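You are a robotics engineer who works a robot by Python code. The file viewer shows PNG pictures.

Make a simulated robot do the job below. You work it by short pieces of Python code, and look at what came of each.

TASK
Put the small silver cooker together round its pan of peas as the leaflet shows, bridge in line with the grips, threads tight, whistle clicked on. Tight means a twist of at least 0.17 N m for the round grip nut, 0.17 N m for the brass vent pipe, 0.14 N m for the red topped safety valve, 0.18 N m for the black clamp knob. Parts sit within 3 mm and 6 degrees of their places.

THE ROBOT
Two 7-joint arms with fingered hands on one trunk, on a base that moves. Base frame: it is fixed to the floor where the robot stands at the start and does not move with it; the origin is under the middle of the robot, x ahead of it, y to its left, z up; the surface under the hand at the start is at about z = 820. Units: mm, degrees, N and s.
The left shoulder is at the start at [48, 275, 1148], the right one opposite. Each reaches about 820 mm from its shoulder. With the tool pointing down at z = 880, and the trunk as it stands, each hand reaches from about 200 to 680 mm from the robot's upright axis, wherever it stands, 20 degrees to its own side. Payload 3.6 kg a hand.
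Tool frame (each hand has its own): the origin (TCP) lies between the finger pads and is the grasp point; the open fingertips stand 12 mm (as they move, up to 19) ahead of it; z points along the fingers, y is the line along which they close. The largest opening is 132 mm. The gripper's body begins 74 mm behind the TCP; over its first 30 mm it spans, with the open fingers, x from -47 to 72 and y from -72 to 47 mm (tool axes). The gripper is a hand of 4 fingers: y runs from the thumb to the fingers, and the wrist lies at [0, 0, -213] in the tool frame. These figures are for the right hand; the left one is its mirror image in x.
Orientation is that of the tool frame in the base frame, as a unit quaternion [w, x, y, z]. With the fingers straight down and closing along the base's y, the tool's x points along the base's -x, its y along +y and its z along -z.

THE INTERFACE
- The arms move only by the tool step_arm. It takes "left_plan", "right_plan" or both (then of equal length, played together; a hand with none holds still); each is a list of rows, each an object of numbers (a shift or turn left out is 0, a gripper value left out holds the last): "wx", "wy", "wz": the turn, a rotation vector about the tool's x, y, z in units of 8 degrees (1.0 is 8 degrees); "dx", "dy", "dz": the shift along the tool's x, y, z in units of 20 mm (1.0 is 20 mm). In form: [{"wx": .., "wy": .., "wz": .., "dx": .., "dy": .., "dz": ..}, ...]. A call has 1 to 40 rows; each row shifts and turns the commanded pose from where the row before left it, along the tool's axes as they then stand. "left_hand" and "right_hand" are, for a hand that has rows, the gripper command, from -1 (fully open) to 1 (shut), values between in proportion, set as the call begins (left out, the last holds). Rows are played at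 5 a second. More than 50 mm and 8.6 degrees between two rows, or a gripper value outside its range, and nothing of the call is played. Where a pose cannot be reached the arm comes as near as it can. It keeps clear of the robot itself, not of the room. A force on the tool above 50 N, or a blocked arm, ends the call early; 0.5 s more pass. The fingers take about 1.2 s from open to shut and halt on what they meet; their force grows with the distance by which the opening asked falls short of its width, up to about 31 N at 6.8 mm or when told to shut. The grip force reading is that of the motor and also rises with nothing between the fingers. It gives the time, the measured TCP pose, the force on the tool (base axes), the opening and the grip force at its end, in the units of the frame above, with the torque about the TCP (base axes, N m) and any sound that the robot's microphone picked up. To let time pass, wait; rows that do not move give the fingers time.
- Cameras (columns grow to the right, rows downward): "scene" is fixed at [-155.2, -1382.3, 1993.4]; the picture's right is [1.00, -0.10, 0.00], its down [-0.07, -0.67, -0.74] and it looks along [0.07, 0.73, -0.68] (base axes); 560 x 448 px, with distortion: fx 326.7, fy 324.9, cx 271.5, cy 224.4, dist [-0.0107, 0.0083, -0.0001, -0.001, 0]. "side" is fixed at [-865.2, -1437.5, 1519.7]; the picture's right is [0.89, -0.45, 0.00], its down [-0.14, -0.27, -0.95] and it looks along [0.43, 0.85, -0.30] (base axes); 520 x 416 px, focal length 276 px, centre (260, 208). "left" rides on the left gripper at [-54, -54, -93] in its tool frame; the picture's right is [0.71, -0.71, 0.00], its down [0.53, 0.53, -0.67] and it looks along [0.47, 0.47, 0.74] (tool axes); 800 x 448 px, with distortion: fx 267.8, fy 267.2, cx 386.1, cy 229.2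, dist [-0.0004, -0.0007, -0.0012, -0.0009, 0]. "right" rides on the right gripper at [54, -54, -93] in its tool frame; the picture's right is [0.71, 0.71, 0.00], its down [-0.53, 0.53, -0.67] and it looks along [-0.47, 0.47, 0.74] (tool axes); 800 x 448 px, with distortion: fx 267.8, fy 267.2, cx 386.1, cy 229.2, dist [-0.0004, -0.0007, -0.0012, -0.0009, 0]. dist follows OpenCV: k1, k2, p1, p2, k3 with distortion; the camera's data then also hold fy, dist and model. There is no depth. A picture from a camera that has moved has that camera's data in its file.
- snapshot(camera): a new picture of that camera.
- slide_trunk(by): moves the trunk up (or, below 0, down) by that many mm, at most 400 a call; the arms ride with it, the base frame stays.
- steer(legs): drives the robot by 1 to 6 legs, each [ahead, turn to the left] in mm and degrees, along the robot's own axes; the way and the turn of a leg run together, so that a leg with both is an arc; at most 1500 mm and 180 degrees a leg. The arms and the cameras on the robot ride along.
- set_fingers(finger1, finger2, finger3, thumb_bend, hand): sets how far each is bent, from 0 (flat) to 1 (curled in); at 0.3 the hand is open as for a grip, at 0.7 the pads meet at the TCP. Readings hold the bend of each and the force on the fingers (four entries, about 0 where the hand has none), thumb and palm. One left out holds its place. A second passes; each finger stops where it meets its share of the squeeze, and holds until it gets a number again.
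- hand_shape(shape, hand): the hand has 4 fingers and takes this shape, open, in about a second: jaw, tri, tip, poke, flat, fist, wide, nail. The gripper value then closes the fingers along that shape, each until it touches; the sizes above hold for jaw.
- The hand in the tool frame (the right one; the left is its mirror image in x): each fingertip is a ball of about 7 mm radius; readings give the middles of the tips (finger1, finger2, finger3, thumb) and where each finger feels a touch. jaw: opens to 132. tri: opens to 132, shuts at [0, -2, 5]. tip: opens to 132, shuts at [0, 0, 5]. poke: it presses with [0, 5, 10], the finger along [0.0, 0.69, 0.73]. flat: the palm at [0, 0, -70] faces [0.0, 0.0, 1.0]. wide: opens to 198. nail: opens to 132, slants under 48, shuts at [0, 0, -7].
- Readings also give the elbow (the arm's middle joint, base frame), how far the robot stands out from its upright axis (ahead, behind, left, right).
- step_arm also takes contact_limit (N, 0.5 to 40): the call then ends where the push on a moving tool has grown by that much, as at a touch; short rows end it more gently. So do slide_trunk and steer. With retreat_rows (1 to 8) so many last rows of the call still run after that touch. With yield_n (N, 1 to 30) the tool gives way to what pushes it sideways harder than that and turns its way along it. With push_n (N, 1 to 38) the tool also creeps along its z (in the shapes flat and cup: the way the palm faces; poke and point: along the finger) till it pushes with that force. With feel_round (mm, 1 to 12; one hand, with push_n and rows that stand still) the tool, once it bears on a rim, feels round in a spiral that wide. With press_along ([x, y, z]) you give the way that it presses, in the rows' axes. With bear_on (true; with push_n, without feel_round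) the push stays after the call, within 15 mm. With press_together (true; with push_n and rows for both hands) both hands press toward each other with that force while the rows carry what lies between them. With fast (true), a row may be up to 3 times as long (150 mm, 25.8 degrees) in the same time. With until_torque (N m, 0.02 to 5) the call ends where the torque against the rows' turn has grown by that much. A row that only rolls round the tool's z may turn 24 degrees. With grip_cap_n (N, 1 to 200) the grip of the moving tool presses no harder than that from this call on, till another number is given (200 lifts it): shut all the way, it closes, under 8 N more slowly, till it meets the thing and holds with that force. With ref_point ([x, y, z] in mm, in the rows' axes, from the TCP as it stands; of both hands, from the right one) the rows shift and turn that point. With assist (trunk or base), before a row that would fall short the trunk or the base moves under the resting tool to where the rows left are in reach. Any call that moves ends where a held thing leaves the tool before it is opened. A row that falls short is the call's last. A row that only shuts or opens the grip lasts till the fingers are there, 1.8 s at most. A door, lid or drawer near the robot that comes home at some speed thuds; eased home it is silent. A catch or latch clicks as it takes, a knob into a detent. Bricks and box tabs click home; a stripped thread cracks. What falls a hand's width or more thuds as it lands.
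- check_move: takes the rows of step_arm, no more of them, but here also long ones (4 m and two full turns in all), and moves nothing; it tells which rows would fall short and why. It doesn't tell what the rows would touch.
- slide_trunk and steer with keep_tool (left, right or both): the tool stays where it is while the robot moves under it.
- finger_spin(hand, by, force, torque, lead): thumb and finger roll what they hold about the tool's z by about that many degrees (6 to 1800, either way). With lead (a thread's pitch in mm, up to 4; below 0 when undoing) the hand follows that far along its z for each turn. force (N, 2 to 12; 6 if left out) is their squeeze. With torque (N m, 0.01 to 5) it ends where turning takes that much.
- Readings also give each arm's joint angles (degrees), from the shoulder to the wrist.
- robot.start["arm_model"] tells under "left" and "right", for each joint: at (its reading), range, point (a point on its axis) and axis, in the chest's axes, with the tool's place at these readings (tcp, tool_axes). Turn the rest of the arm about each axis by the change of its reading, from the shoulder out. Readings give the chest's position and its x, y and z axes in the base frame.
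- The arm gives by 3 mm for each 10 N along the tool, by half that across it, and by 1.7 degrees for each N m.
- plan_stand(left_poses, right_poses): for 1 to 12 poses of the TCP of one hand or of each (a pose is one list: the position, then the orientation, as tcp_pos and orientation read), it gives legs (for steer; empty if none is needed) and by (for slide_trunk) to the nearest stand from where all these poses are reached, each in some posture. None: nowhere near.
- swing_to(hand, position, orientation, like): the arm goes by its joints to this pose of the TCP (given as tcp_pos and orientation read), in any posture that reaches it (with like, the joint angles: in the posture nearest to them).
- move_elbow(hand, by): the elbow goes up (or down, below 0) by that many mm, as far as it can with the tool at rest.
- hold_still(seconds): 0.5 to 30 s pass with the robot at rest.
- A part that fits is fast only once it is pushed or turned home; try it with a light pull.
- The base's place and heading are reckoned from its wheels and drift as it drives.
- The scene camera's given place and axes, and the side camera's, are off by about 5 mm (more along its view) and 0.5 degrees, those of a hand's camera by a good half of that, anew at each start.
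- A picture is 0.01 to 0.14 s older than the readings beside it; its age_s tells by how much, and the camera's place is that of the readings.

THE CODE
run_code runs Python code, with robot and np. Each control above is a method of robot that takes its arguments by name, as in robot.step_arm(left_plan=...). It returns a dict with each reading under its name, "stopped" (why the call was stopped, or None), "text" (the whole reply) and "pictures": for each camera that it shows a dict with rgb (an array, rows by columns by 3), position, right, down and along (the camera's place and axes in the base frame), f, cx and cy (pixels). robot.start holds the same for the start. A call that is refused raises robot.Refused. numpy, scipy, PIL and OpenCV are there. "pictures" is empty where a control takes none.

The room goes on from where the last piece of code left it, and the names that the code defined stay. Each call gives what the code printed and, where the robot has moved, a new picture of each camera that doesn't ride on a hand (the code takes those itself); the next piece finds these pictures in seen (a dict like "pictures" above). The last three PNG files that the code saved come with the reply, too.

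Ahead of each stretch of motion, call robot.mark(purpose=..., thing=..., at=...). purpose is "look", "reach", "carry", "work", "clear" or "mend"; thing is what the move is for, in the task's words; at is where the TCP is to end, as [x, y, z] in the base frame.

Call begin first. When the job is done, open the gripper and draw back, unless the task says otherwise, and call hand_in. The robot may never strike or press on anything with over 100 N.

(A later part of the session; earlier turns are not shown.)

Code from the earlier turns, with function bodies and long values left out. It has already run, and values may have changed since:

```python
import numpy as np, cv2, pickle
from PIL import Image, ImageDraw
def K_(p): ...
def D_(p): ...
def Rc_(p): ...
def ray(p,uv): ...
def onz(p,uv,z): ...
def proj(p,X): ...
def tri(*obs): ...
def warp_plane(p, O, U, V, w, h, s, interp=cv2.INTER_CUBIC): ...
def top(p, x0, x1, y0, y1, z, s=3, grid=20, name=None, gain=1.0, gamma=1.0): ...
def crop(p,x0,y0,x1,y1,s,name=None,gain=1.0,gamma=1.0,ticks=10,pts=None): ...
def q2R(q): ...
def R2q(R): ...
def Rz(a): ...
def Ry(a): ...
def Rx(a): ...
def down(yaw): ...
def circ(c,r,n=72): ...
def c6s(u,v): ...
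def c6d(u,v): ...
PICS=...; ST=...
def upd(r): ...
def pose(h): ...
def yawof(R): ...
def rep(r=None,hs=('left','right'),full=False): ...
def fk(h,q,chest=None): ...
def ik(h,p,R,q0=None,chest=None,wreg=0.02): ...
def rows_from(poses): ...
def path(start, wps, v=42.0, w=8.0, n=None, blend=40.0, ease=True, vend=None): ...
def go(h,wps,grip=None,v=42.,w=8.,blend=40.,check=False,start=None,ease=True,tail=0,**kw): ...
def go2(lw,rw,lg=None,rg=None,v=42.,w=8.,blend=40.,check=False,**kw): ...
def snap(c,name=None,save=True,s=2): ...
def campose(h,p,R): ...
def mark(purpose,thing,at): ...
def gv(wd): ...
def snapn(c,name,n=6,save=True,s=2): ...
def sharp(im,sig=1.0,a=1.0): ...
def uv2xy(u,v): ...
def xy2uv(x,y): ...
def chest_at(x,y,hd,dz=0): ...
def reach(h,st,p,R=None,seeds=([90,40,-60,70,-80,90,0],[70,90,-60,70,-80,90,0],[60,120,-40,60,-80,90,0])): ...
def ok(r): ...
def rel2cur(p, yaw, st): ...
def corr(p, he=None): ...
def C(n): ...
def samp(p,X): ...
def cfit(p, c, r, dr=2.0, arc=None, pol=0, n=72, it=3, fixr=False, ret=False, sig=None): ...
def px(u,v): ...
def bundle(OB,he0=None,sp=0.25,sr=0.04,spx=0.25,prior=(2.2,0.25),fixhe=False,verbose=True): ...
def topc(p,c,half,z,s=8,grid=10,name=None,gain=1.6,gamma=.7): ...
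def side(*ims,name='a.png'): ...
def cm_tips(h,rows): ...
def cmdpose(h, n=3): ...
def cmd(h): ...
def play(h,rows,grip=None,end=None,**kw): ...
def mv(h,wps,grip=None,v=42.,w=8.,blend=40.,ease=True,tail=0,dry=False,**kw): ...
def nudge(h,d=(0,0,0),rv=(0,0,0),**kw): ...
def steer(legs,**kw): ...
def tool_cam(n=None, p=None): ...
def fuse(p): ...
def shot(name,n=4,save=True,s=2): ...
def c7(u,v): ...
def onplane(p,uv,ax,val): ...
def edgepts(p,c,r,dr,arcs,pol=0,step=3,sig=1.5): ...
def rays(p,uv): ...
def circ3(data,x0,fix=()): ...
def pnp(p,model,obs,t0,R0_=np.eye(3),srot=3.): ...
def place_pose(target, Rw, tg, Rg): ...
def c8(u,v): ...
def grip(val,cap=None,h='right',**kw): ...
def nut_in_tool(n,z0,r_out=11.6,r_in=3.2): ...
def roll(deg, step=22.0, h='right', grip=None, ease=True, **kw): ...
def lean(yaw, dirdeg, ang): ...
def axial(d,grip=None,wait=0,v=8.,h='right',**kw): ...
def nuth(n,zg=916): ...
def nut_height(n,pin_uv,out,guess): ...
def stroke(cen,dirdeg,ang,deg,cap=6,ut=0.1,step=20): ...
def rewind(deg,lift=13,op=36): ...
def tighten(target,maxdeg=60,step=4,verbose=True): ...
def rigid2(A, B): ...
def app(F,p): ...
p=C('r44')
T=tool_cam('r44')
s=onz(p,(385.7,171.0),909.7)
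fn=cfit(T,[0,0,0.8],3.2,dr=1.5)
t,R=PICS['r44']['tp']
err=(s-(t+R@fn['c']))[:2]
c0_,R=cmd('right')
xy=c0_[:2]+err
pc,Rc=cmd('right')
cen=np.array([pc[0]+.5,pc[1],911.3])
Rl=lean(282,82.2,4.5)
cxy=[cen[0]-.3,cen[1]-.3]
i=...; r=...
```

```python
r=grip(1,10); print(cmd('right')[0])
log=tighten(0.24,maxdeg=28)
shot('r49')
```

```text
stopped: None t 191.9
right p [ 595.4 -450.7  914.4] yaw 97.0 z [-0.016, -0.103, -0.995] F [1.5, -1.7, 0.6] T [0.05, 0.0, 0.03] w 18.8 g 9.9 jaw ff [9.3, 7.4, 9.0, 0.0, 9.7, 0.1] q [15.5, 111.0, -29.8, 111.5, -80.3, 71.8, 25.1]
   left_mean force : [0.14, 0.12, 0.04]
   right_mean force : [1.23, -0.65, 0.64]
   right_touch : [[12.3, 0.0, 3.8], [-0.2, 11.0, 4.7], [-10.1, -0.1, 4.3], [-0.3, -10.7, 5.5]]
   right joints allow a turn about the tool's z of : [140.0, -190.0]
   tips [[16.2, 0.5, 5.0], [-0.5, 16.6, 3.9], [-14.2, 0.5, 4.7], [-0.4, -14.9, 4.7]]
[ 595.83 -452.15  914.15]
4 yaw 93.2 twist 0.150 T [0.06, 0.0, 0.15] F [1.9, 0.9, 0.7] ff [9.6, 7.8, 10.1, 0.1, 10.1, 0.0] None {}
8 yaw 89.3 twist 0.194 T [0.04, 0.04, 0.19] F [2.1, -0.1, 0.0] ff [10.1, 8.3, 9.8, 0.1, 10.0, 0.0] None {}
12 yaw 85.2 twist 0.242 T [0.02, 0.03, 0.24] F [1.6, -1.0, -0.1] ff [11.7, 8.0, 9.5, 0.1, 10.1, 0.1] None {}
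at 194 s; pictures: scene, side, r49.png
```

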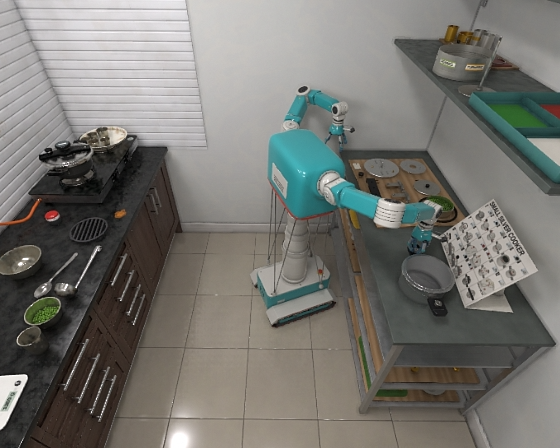

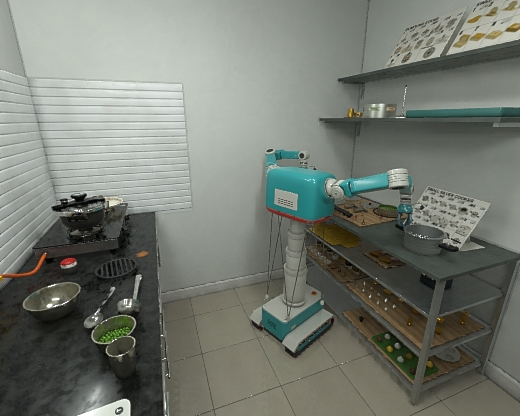

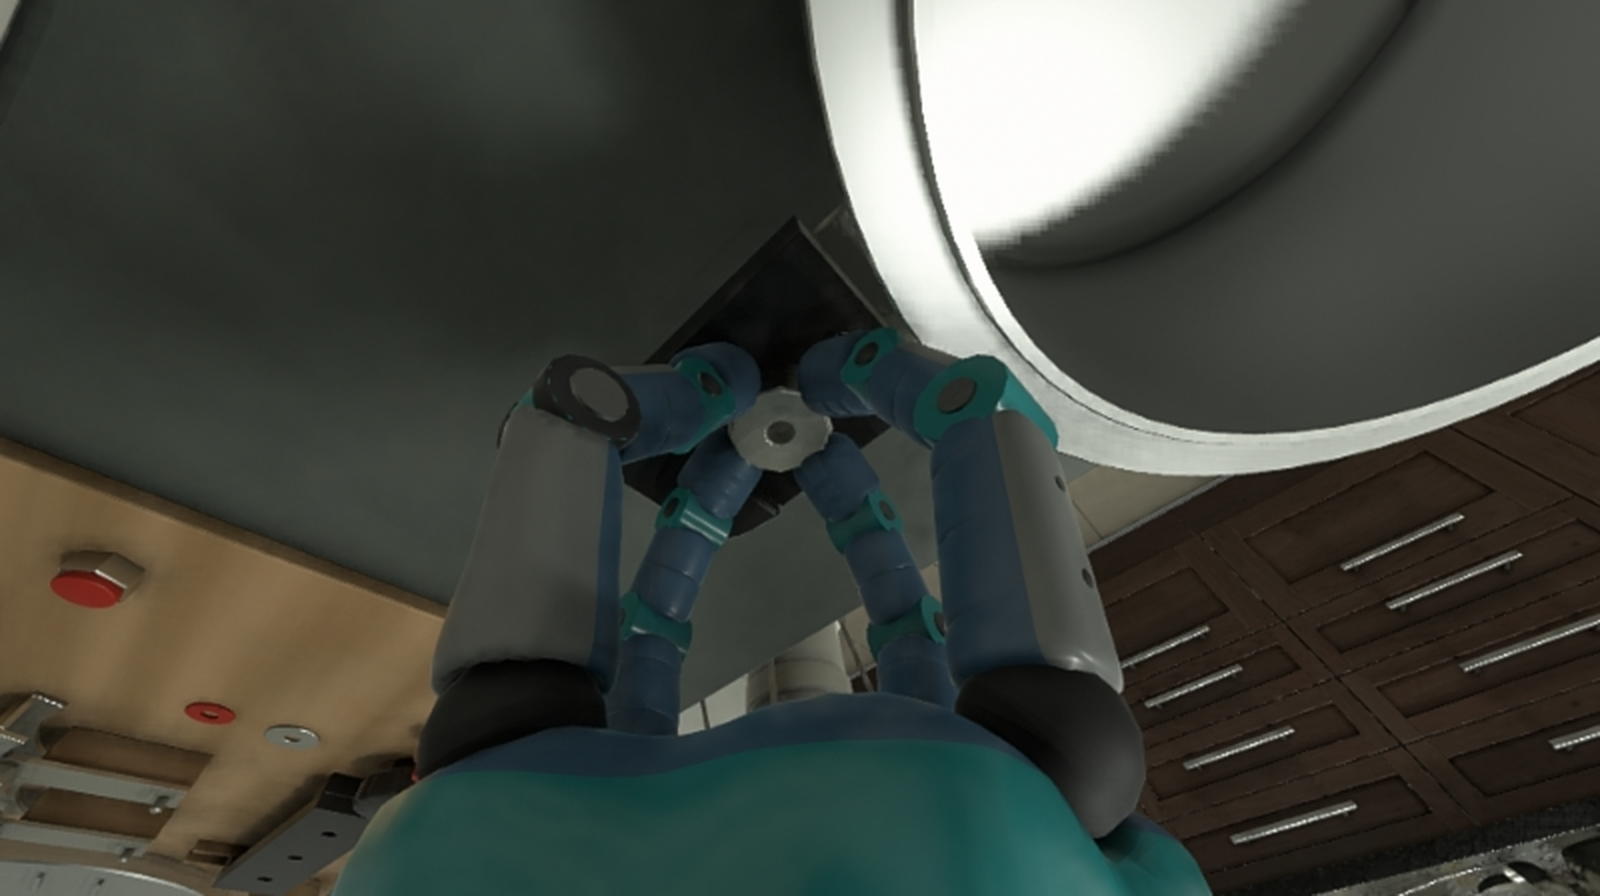

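```python
log=tighten(0.3,maxdeg=3,step=3)
p,R=cmd('right'); cen=p+5*R[:,2]; y=yawof(R)
outN=np.array([np.cos(np.radians(82.2)),np.sin(np.radians(82.2)),0])
R1=lean(y,82.2,10); p1=cen+outN*.8+[0,0,.5]-5*R1[:,2]; p2=p1-R1[:,2]*16; p3=p1-R1[:,2]*45
mark('clear','round grip nut',p3)
rows=rows_from([(p,R),(p1,R1),(p1,R1),(p1-R1[:,2]*6,R1),(p2,R1),((p2+p3)/2,R1),(p3,R1)])
r=play('right',rows,gv(25.5),(p3,R1)); rep(r,'right')
shot('r50')
```

```text
3 yaw 82.4 twist 0.255 T [0.01, 0.06, 0.25] F [1.8, -0.8, 0.1] ff [13.4, 8.1, 9.5, 0.0, 10.0, 0.1] None {}
stopped: None t 196.3
right p [ 596.8 -442.7  959.3] yaw 82.0 z [-0.026, -0.173, -0.985] F [-0.2, 0.6, 1.0] T [0.0, -0.02, -0.02] w 25.5 g 0.0 jaw ff [0.0, 0.0, 0.0, 0.0, 0.1, 0.0] q [20.0, 110.8, -25.2, 112.9, -80.8, 82.8, 43.4]
   right joints allow a turn about the tool's z of : [120.0, -210.0]
at 196 s; pictures: scene, side, r50.png
```

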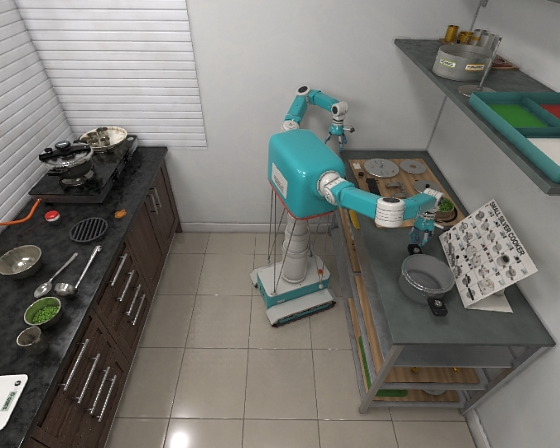

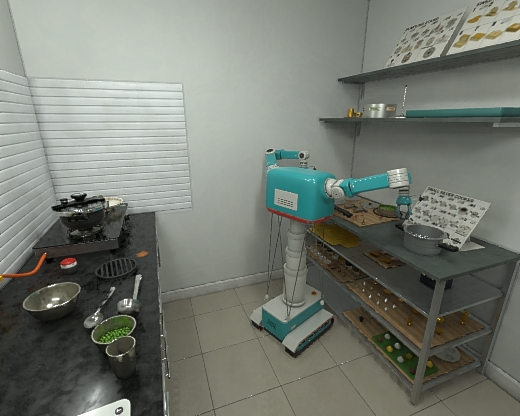

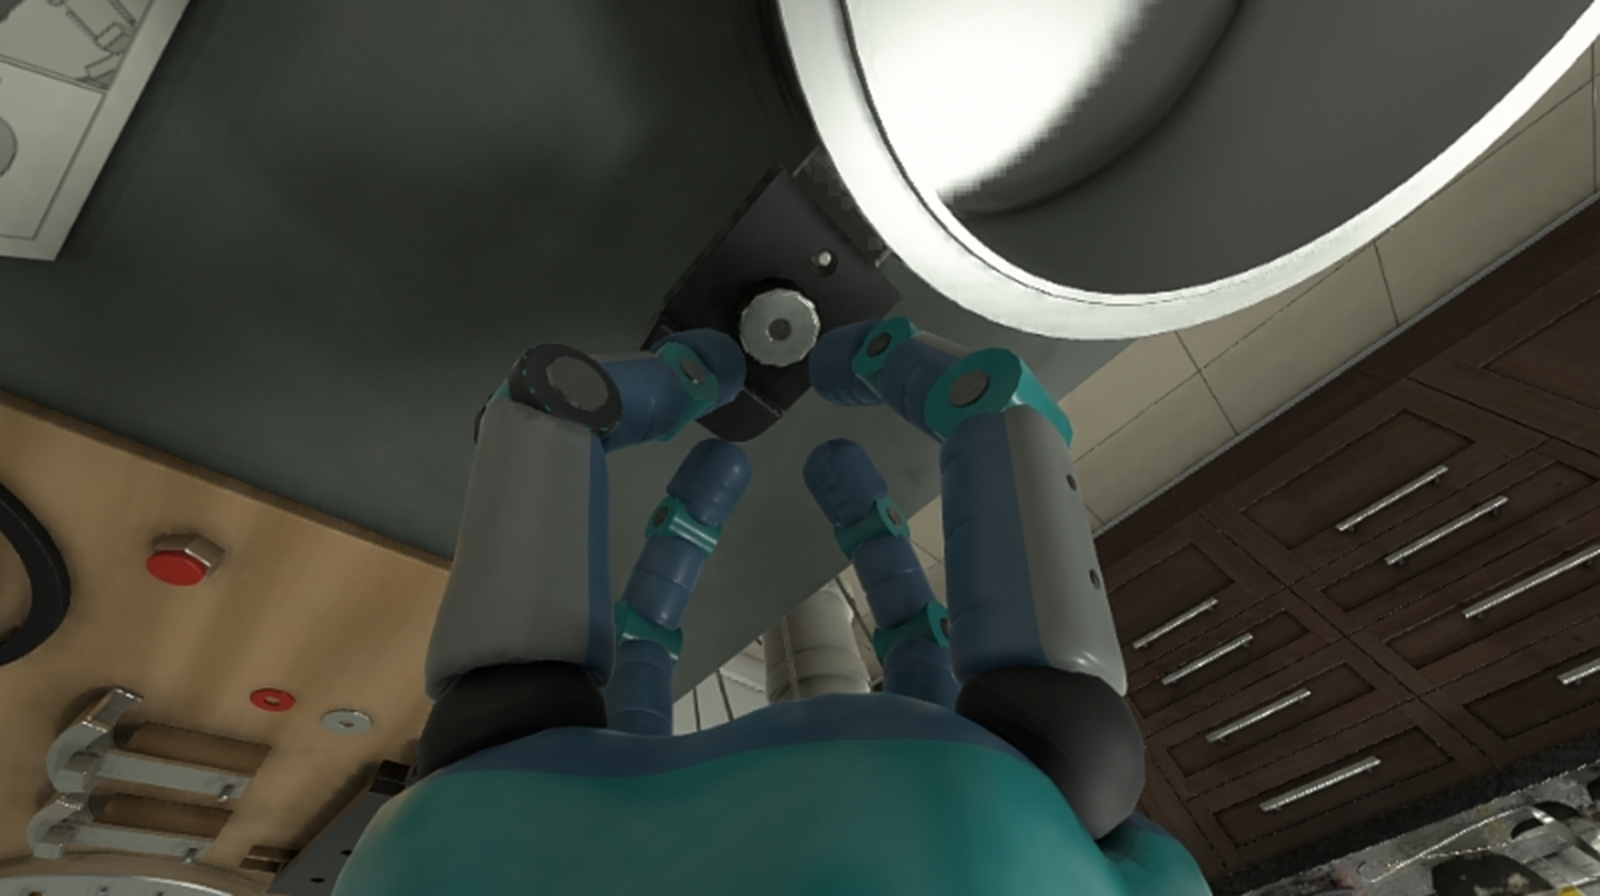

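```python
ims=[]
for n in('r48','r49','r50'):
    p=C(n); a=cfit(p,[595.8,-452.3,912.3],3.2,dr=2.2); print(n,a['c'])
    ims.append(topc(p,a['c'],18,912.3,s=16,grid=0,gain=1.5))
side(*ims,name='a.png')
ims=[]
for n in('r45','r48','r49','r50'):
    p=C(n); ims.append(top(p,550,640,-500,-400,900.3,s=4.5,grid=10,gain=2.5,gamma=.6))
side(*ims,name='b.png')
```

```text
r48 [ 595.23 -452.41  912.3 ]
r49 [ 594.72 -451.76  912.3 ]
r50 [ 596.29 -452.6   912.3 ]
at 196 s; pictures: a.png, b.png
```

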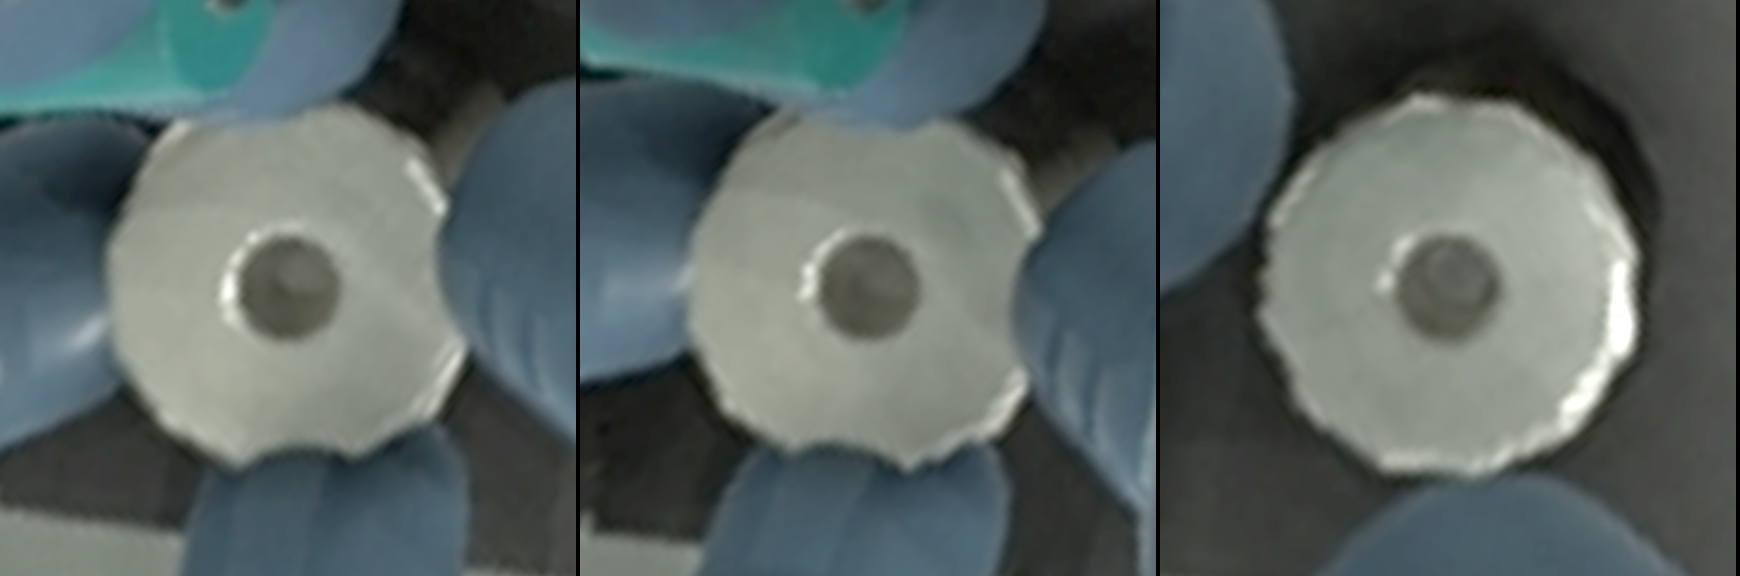

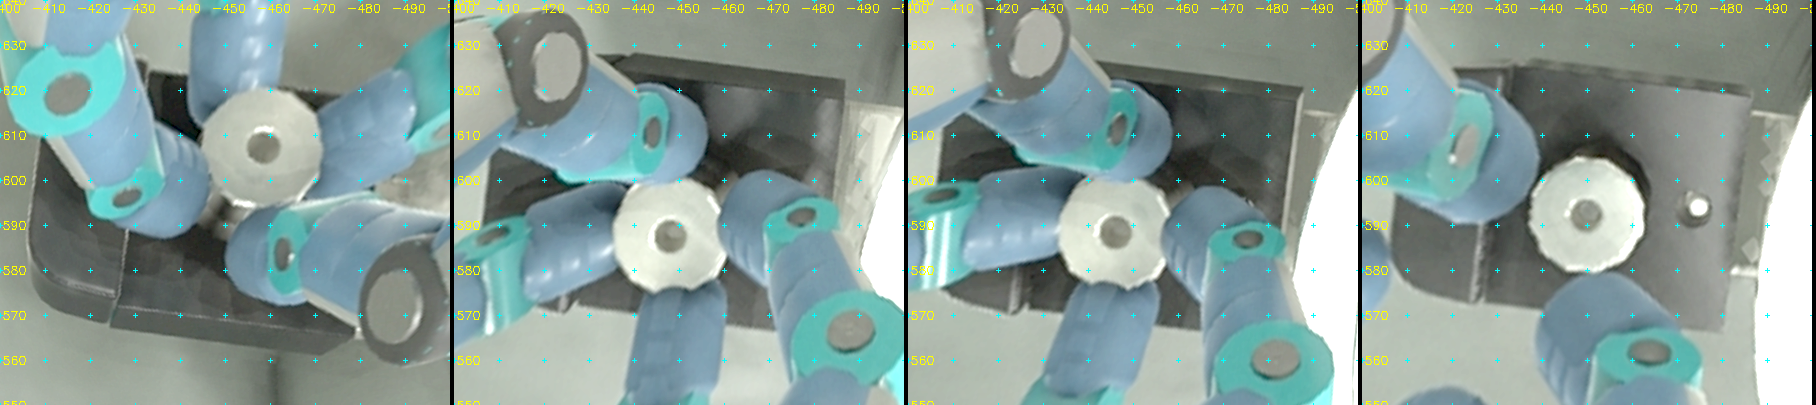

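```python
import os, glob, inspect
import types
import dis
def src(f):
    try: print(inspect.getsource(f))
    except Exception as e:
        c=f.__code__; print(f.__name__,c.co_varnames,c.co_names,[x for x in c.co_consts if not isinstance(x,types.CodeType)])
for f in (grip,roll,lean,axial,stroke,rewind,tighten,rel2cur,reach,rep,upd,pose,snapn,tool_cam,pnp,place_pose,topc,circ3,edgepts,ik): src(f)
p=snap('scene','sc_now'); p=snap('side','sd_now'); p=shot('r_now')
print(ST.keys())
```

```text
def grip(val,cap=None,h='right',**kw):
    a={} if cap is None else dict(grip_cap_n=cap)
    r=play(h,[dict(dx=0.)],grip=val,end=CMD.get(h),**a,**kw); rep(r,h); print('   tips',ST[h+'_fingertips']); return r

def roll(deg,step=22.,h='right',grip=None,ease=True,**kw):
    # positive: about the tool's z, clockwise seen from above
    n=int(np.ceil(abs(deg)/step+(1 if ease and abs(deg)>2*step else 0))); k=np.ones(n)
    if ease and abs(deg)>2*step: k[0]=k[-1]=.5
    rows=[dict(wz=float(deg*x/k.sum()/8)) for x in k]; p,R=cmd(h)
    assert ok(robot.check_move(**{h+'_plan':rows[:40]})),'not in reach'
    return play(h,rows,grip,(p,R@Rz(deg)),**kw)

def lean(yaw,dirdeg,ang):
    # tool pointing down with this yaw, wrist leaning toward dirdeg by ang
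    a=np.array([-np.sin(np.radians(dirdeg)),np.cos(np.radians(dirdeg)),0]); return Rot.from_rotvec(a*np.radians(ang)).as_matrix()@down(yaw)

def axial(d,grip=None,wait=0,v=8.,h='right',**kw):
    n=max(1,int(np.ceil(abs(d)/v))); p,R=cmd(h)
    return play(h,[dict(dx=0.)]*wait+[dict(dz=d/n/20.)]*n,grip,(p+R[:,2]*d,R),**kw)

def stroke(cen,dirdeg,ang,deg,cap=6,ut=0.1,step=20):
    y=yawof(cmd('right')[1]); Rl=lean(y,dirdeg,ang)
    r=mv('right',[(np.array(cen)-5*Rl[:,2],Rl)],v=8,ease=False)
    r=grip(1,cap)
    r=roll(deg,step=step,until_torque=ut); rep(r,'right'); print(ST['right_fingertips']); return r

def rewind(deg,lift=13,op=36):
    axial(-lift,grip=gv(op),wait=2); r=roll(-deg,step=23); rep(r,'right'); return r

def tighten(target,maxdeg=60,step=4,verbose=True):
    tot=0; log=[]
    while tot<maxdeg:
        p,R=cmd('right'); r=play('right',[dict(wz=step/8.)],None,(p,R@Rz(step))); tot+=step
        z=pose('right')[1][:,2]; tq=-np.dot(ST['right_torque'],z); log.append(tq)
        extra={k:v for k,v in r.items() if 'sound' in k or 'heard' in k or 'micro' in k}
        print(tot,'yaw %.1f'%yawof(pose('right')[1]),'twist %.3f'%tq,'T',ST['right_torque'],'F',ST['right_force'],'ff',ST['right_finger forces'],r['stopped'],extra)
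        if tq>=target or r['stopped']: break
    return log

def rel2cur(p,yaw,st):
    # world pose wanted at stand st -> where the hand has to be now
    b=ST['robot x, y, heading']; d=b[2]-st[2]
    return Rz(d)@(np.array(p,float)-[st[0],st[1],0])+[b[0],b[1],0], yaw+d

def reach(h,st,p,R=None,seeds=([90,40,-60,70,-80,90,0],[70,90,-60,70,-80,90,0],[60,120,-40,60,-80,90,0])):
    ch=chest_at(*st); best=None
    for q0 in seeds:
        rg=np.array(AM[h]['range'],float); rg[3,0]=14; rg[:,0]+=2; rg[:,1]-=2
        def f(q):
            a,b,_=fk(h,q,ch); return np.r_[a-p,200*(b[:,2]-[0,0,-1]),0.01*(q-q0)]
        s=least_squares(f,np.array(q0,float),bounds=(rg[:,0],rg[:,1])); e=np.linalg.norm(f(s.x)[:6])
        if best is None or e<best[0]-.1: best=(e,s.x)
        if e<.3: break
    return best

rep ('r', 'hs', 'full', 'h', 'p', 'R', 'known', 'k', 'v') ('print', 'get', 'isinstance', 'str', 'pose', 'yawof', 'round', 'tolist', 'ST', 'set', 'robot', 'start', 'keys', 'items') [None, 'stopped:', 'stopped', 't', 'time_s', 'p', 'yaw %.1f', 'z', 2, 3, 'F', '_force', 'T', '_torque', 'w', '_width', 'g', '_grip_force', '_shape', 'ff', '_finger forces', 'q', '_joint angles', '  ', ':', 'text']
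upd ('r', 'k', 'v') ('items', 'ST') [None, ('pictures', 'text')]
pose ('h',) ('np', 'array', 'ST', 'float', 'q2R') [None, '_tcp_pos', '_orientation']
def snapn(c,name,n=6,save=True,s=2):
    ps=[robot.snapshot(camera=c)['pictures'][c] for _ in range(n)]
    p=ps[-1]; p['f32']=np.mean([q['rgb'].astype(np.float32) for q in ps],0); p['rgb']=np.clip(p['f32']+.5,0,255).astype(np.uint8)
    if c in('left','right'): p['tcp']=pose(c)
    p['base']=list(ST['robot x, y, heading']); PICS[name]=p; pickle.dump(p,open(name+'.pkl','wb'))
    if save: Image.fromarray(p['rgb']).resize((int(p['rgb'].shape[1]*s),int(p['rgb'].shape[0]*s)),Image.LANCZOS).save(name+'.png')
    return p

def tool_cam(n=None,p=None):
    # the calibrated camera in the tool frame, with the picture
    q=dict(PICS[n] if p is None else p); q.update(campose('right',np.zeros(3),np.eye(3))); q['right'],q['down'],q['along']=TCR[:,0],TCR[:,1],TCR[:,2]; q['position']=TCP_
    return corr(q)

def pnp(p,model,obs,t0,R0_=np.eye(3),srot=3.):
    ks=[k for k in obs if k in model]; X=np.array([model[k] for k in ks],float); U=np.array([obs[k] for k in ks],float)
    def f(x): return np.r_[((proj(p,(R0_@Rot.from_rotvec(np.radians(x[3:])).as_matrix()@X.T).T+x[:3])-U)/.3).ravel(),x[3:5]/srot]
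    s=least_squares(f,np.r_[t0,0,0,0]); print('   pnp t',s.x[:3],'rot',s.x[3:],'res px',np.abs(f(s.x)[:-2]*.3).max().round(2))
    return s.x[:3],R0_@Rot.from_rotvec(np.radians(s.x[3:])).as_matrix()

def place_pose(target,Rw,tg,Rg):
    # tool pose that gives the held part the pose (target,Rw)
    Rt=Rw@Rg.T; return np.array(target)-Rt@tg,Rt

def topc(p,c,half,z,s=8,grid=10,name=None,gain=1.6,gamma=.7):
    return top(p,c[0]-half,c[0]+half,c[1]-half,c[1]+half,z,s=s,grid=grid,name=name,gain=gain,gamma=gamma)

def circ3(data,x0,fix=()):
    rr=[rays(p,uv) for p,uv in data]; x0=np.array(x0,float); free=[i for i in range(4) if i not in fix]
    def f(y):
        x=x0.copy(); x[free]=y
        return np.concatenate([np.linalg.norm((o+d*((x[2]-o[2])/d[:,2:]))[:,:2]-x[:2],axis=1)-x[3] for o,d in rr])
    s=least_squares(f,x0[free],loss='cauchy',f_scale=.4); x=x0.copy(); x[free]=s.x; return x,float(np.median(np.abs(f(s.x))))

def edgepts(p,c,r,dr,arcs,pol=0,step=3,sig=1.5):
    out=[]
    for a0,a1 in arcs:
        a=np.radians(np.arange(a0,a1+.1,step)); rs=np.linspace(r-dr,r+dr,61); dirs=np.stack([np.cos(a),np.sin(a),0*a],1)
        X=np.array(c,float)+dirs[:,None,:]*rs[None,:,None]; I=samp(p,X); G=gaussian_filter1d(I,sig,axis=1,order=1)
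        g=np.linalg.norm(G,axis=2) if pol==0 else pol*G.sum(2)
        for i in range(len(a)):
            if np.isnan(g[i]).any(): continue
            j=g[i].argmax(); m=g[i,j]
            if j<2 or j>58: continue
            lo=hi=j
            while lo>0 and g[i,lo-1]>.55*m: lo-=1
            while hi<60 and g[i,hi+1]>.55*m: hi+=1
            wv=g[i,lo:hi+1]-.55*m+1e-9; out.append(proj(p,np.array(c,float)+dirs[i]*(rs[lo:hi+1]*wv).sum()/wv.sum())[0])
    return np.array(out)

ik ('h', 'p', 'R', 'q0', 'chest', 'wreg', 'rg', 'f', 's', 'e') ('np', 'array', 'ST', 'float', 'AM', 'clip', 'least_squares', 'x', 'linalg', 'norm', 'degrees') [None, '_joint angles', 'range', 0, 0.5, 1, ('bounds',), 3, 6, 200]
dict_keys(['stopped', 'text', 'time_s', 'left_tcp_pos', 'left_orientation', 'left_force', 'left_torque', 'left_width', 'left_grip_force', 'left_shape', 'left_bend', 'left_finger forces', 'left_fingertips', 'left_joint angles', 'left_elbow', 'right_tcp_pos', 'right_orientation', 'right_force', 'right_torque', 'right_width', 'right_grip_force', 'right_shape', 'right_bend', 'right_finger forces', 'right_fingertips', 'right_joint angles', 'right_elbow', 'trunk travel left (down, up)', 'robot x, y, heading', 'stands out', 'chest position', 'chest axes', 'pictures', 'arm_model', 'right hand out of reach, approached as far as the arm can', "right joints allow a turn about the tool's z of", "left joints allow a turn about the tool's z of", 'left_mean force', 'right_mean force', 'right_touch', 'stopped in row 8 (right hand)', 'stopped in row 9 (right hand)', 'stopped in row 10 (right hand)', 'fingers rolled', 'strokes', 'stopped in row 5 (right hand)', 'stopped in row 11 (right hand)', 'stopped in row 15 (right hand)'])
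at 196 s; pictures: sc_now.png, sd_now.png, r_now.png
```

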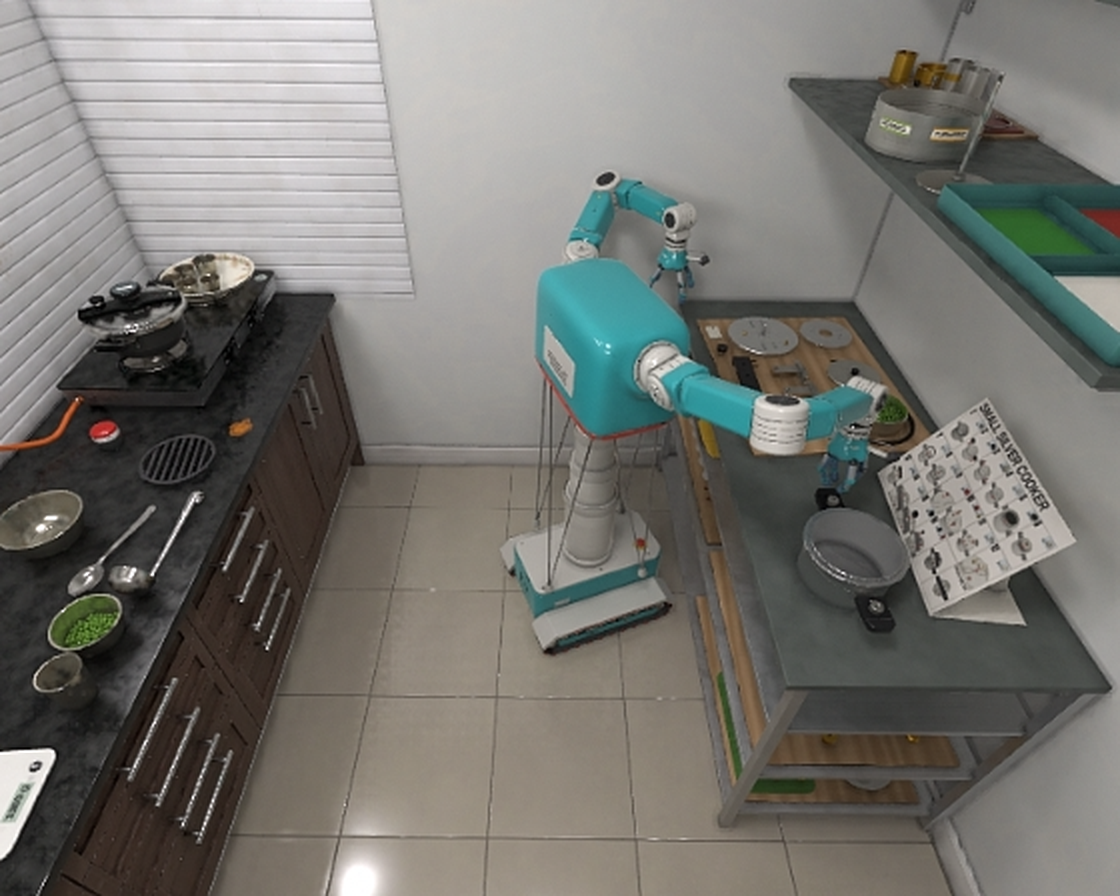

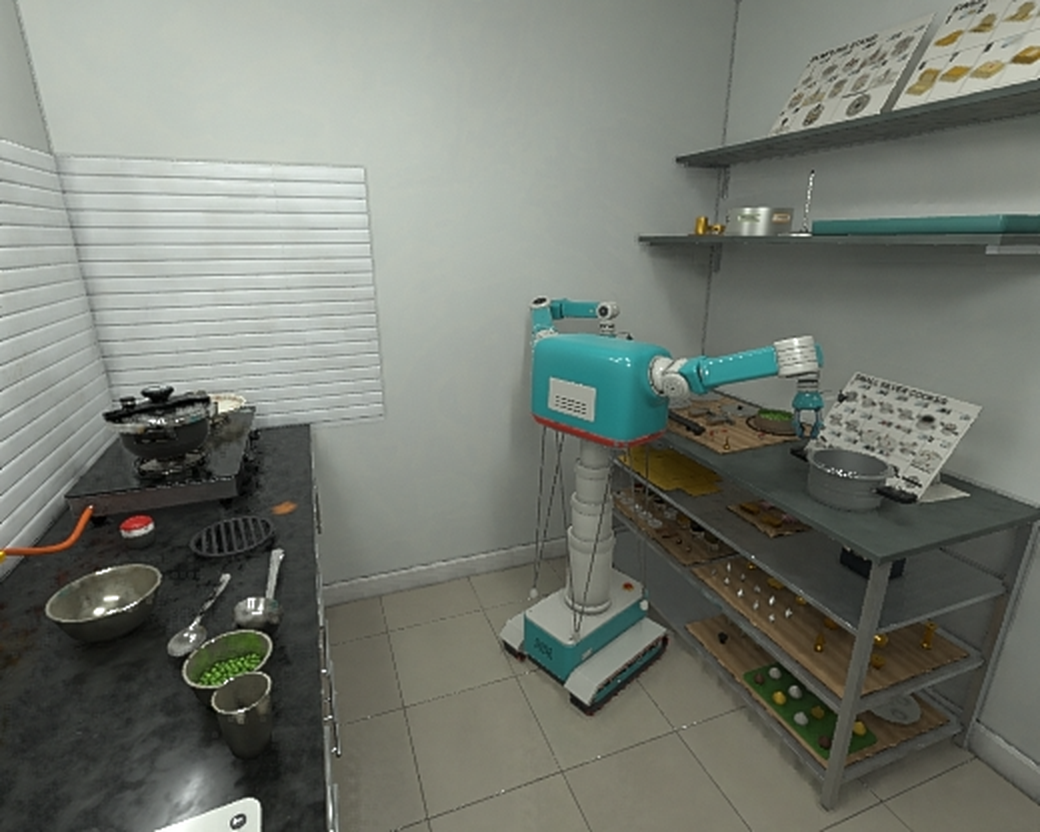

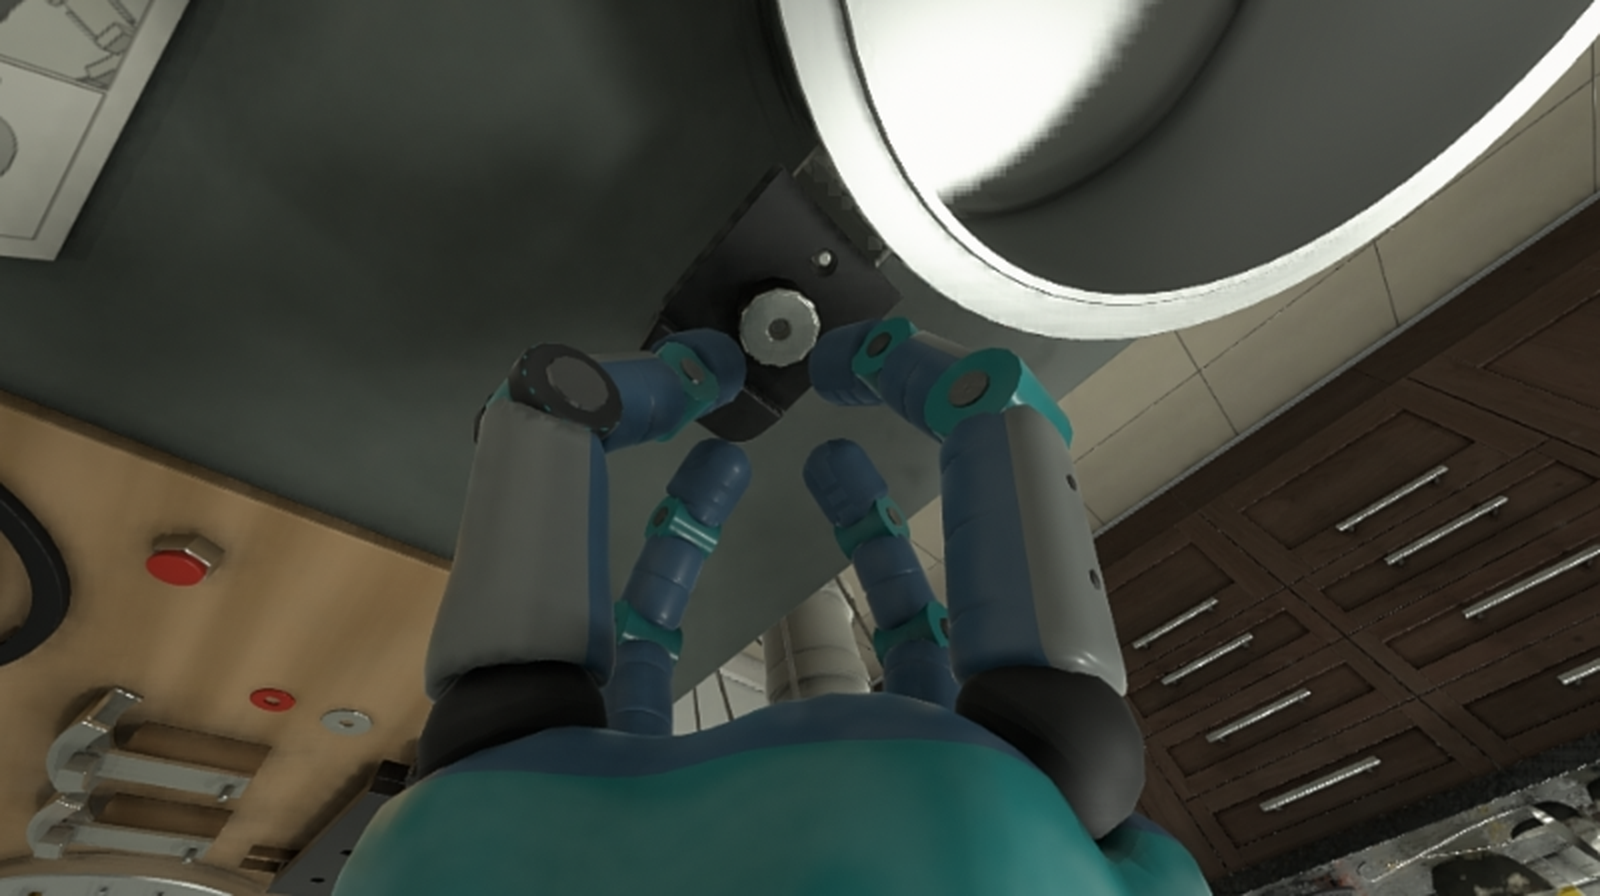

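```python
T=np.array([939,316,840.])
for n,p in PICS.items():
    try:
        uv=proj(p,T)[0]; H,W=p['rgb'].shape[:2]
        if 0<uv[0]<W and 0<uv[1]<H: print(n,uv,np.linalg.norm(np.array(p['position'])-T).round(),p.get('base'))
    except Exception as e: print(n,e)
print(sorted(glob.glob('*.png')))
```

```text
scene1 [414.26 167.66] 2326.0 [-1.2, -3.0, -0.0]
side1 [352.23 199.36] 2606.0 [-1.2, -3.0, -0.0]
r1 [441.08 359.67] 867.0 [-1.2, -3.0, -0.0]
r2 [398.94 331.76] 700.0 [117.9, -13.2, 14.0]
r3 [ 51.75 271.24] 625.0 [117.9, -13.2, 14.1]
r20 [140.04 393.89] 661.0 [117.9, -13.1, 14.0]
r21 [119.03 431.07] 650.0 [117.9, -13.1, 14.0]
r22 [118.92 431.09] 650.0 [117.9, -13.1, 14.0]
r25 [ 67.18 425.04] 1176.0 [117.9, -13.1, 14.0]
r40 [621.25 194.4 ] 370.0 [145.4, -27.8, 55.4]
r41 [647.8  197.85] 261.0 [145.6, -27.9, 55.4]
r42 [757.69 247.1 ] 236.0 [145.7, -27.9, 55.4]
sc_now [414.26 167.66] 2326.0 [148.7, 2.6, 14.8]
sd_now [352.23 199.36] 2606.0 [148.7, 2.6, 14.8]
['a.png', 'b.png', 'c.png', 'l1.png', 'leaf1.png', 'left0.png', 'n0.png', 'n1.png', 'n2.png', 'r1.png', 'r10.png', 'r11.png', 'r12.png', 'r13.png', 'r14.png', 'r15.png', 'r17.png', 'r18.png', 'r2.png', 'r20.png', 'r22.png', 'r23.png', 'r24.png', 'r25.png', 'r26.png', 'r27.png', 'r28.png', 'r29.png', 'r3.png', 'r30.png', 'r31.png', 'r34.png', 'r36.png', 'r38.png', 'r39.png', 'r4.png', 'r40.png', 'r41.png', 'r43.png', 'r44.png', 'r45.png', 'r46.png', 'r48.png', 'r49.png', 'r5.png', 'r50.png', 'r6.png', 'r7.png', 'r8.png', 'r9.png', 'r_now.png', 'right0.png', 'sc0.png', 'sc_now.png', 'sd_now.png', 'side0.png', 't1.png', 't2.png']
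at 196 s; pictures: none, as the robot has not moved
```

```python
crop(PICS['r41'],500,80,800,330,5,'a.png',gain=1.3,gamma=.8,ticks=20)
crop(PICS['r40'],400,80,800,400,3.5,'b.png',gain=1.3,gamma=.8,ticks=20)
```

```text
at 196 s; pictures: a.png, b.png
```

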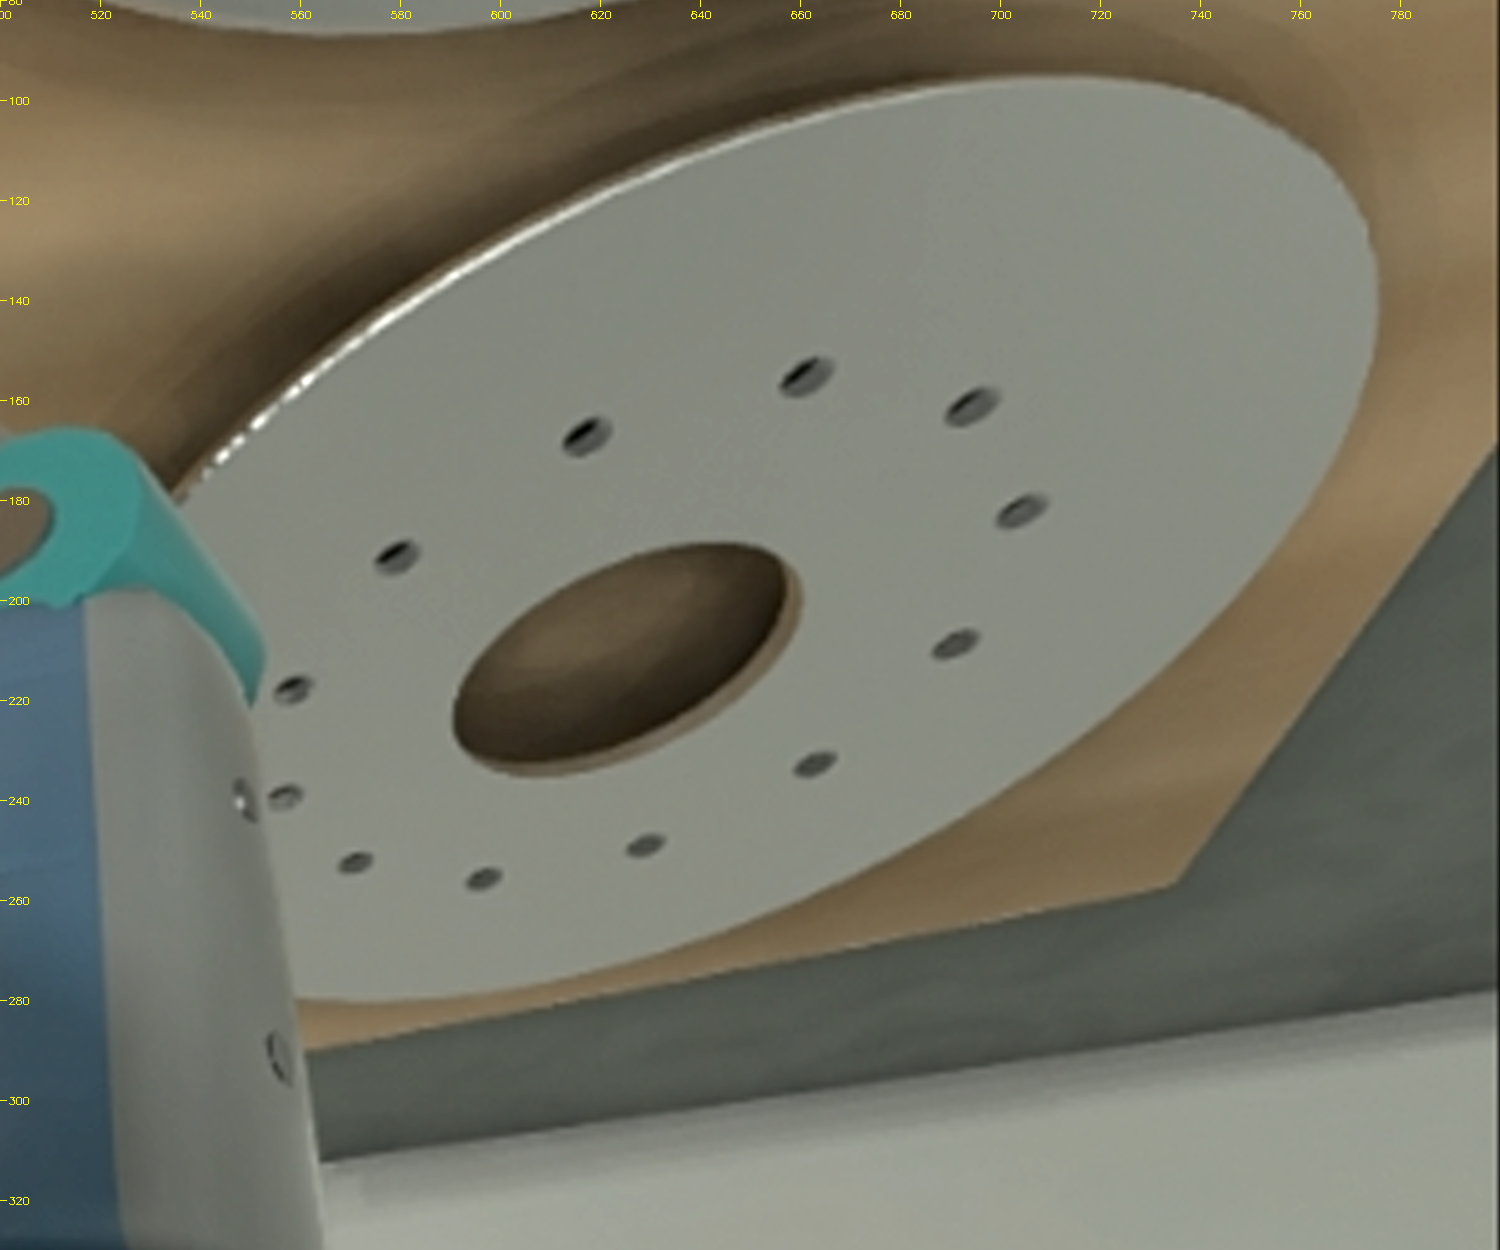

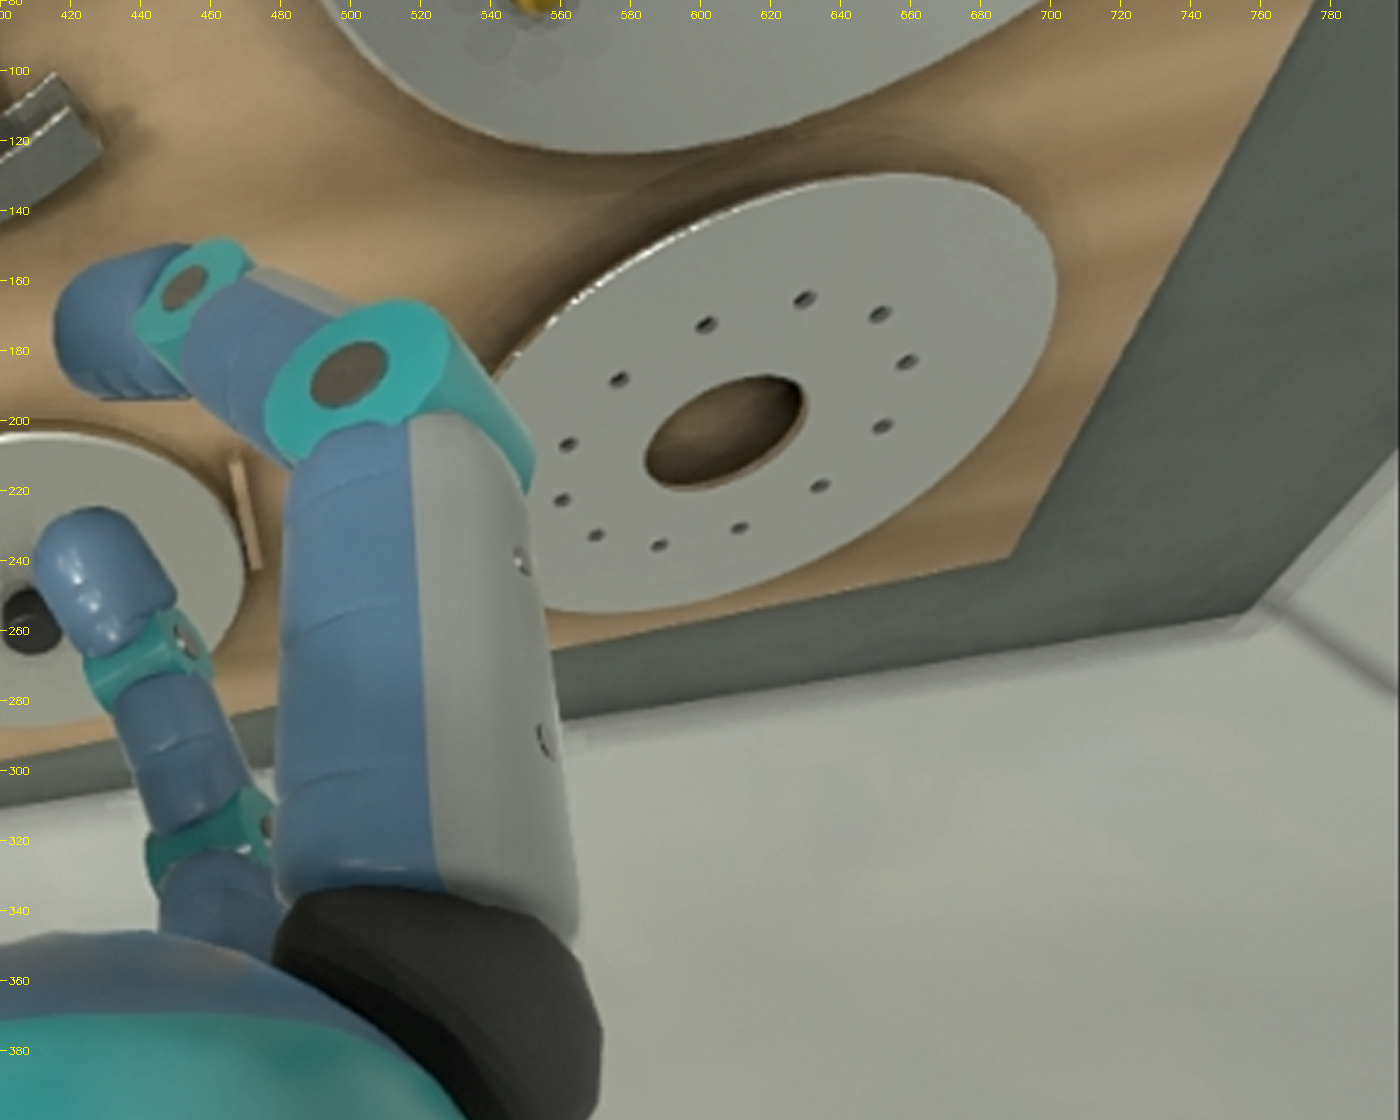

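View /leaf1.png

```text
The path /leaf1.png does not exist. Please provide a valid path.
```

```python
print(os.getcwd())
TL=np.array([940,-334,1099.]);TR=np.array([852,-740,1099.]);BL=np.array([797,-298,837.]);BR=np.array([708,-709,837.])
cen=(TL+TR+BL+BR)/4
for n,p in PICS.items():
    try:
        uv=proj(p,np.array([TL,TR,BL,BR,cen])); H,W=p['rgb'].shape[:2]
        ins=((uv[:,0]>0)&(uv[:,0]<W)&(uv[:,1]>0)&(uv[:,1]<H))
        if ins.any(): print(n,ins.astype(int),np.linalg.norm(np.array(p['position'])-cen).round(),end=' | ')
    except Exception as e: print(n,e)
im=Image.open('leaf1.png'); print(im.size); im.save('a.png')
```

```text
/workdir/runs/start0
leaf1 [1 1 1 1 1] 301.0 | scene1 [1 1 1 1 1] 1659.0 | side1 [1 1 1 1 1] 2000.0 | r1 [0 0 1 0 0] 540.0 | r2 [0 0 1 0 1] 471.0 | r9 [0 0 1 0 0] 214.0 | r10 [0 0 1 0 0] 186.0 | r11 [0 0 1 0 0] 182.0 | r12 [0 0 1 0 0] 182.0 | r13 [0 0 1 0 0] 377.0 | r15 [0 0 1 0 0] 307.0 | r16 [0 0 1 0 0] 307.0 | r17 [0 0 1 1 0] 350.0 | r18 [0 0 0 1 0] 347.0 | r19 [0 0 0 1 0] 347.0 | r20 [0 0 1 0 0] 391.0 | r23 [0 0 1 0 0] 353.0 | r24 [0 0 1 0 0] 347.0 | r25 [0 0 1 1 0] 360.0 | r26 [0 0 0 1 0] 293.0 | r27 [0 0 0 1 0] 288.0 | r30 [0 0 0 1 1] 392.0 | r31 [0 0 0 1 0] 304.0 | r32 [0 0 0 1 1] 388.0 | r33 [0 0 0 1 0] 301.0 | r34 [0 0 0 1 1] 387.0 | r35 [0 0 0 1 0] 301.0 | r36 [0 0 0 1 1] 387.0 | r37 [0 0 0 1 0] 301.0 | r40 [0 0 1 0 0] 697.0 | r43 [0 0 1 1 1] 307.0 | r44 [0 0 1 1 1] 320.0 | r45 [0 0 1 1 0] 316.0 | r46 [0 0 1 1 0] 313.0 | r47_0 [0 0 1 1 1] 318.0 | r47_1 [0 0 1 1 1] 318.0 | r47_2 [0 0 1 1 1] 318.0 | r50 [0 0 1 0 0] 204.0 | sc_now [1 1 1 1 1] 1659.0 | sd_now [1 1 1 1 1] 2000.0 | r_now [0 0 1 0 0] 204.0 | (1600, 896)
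at 196 s; pictures: a.png
```

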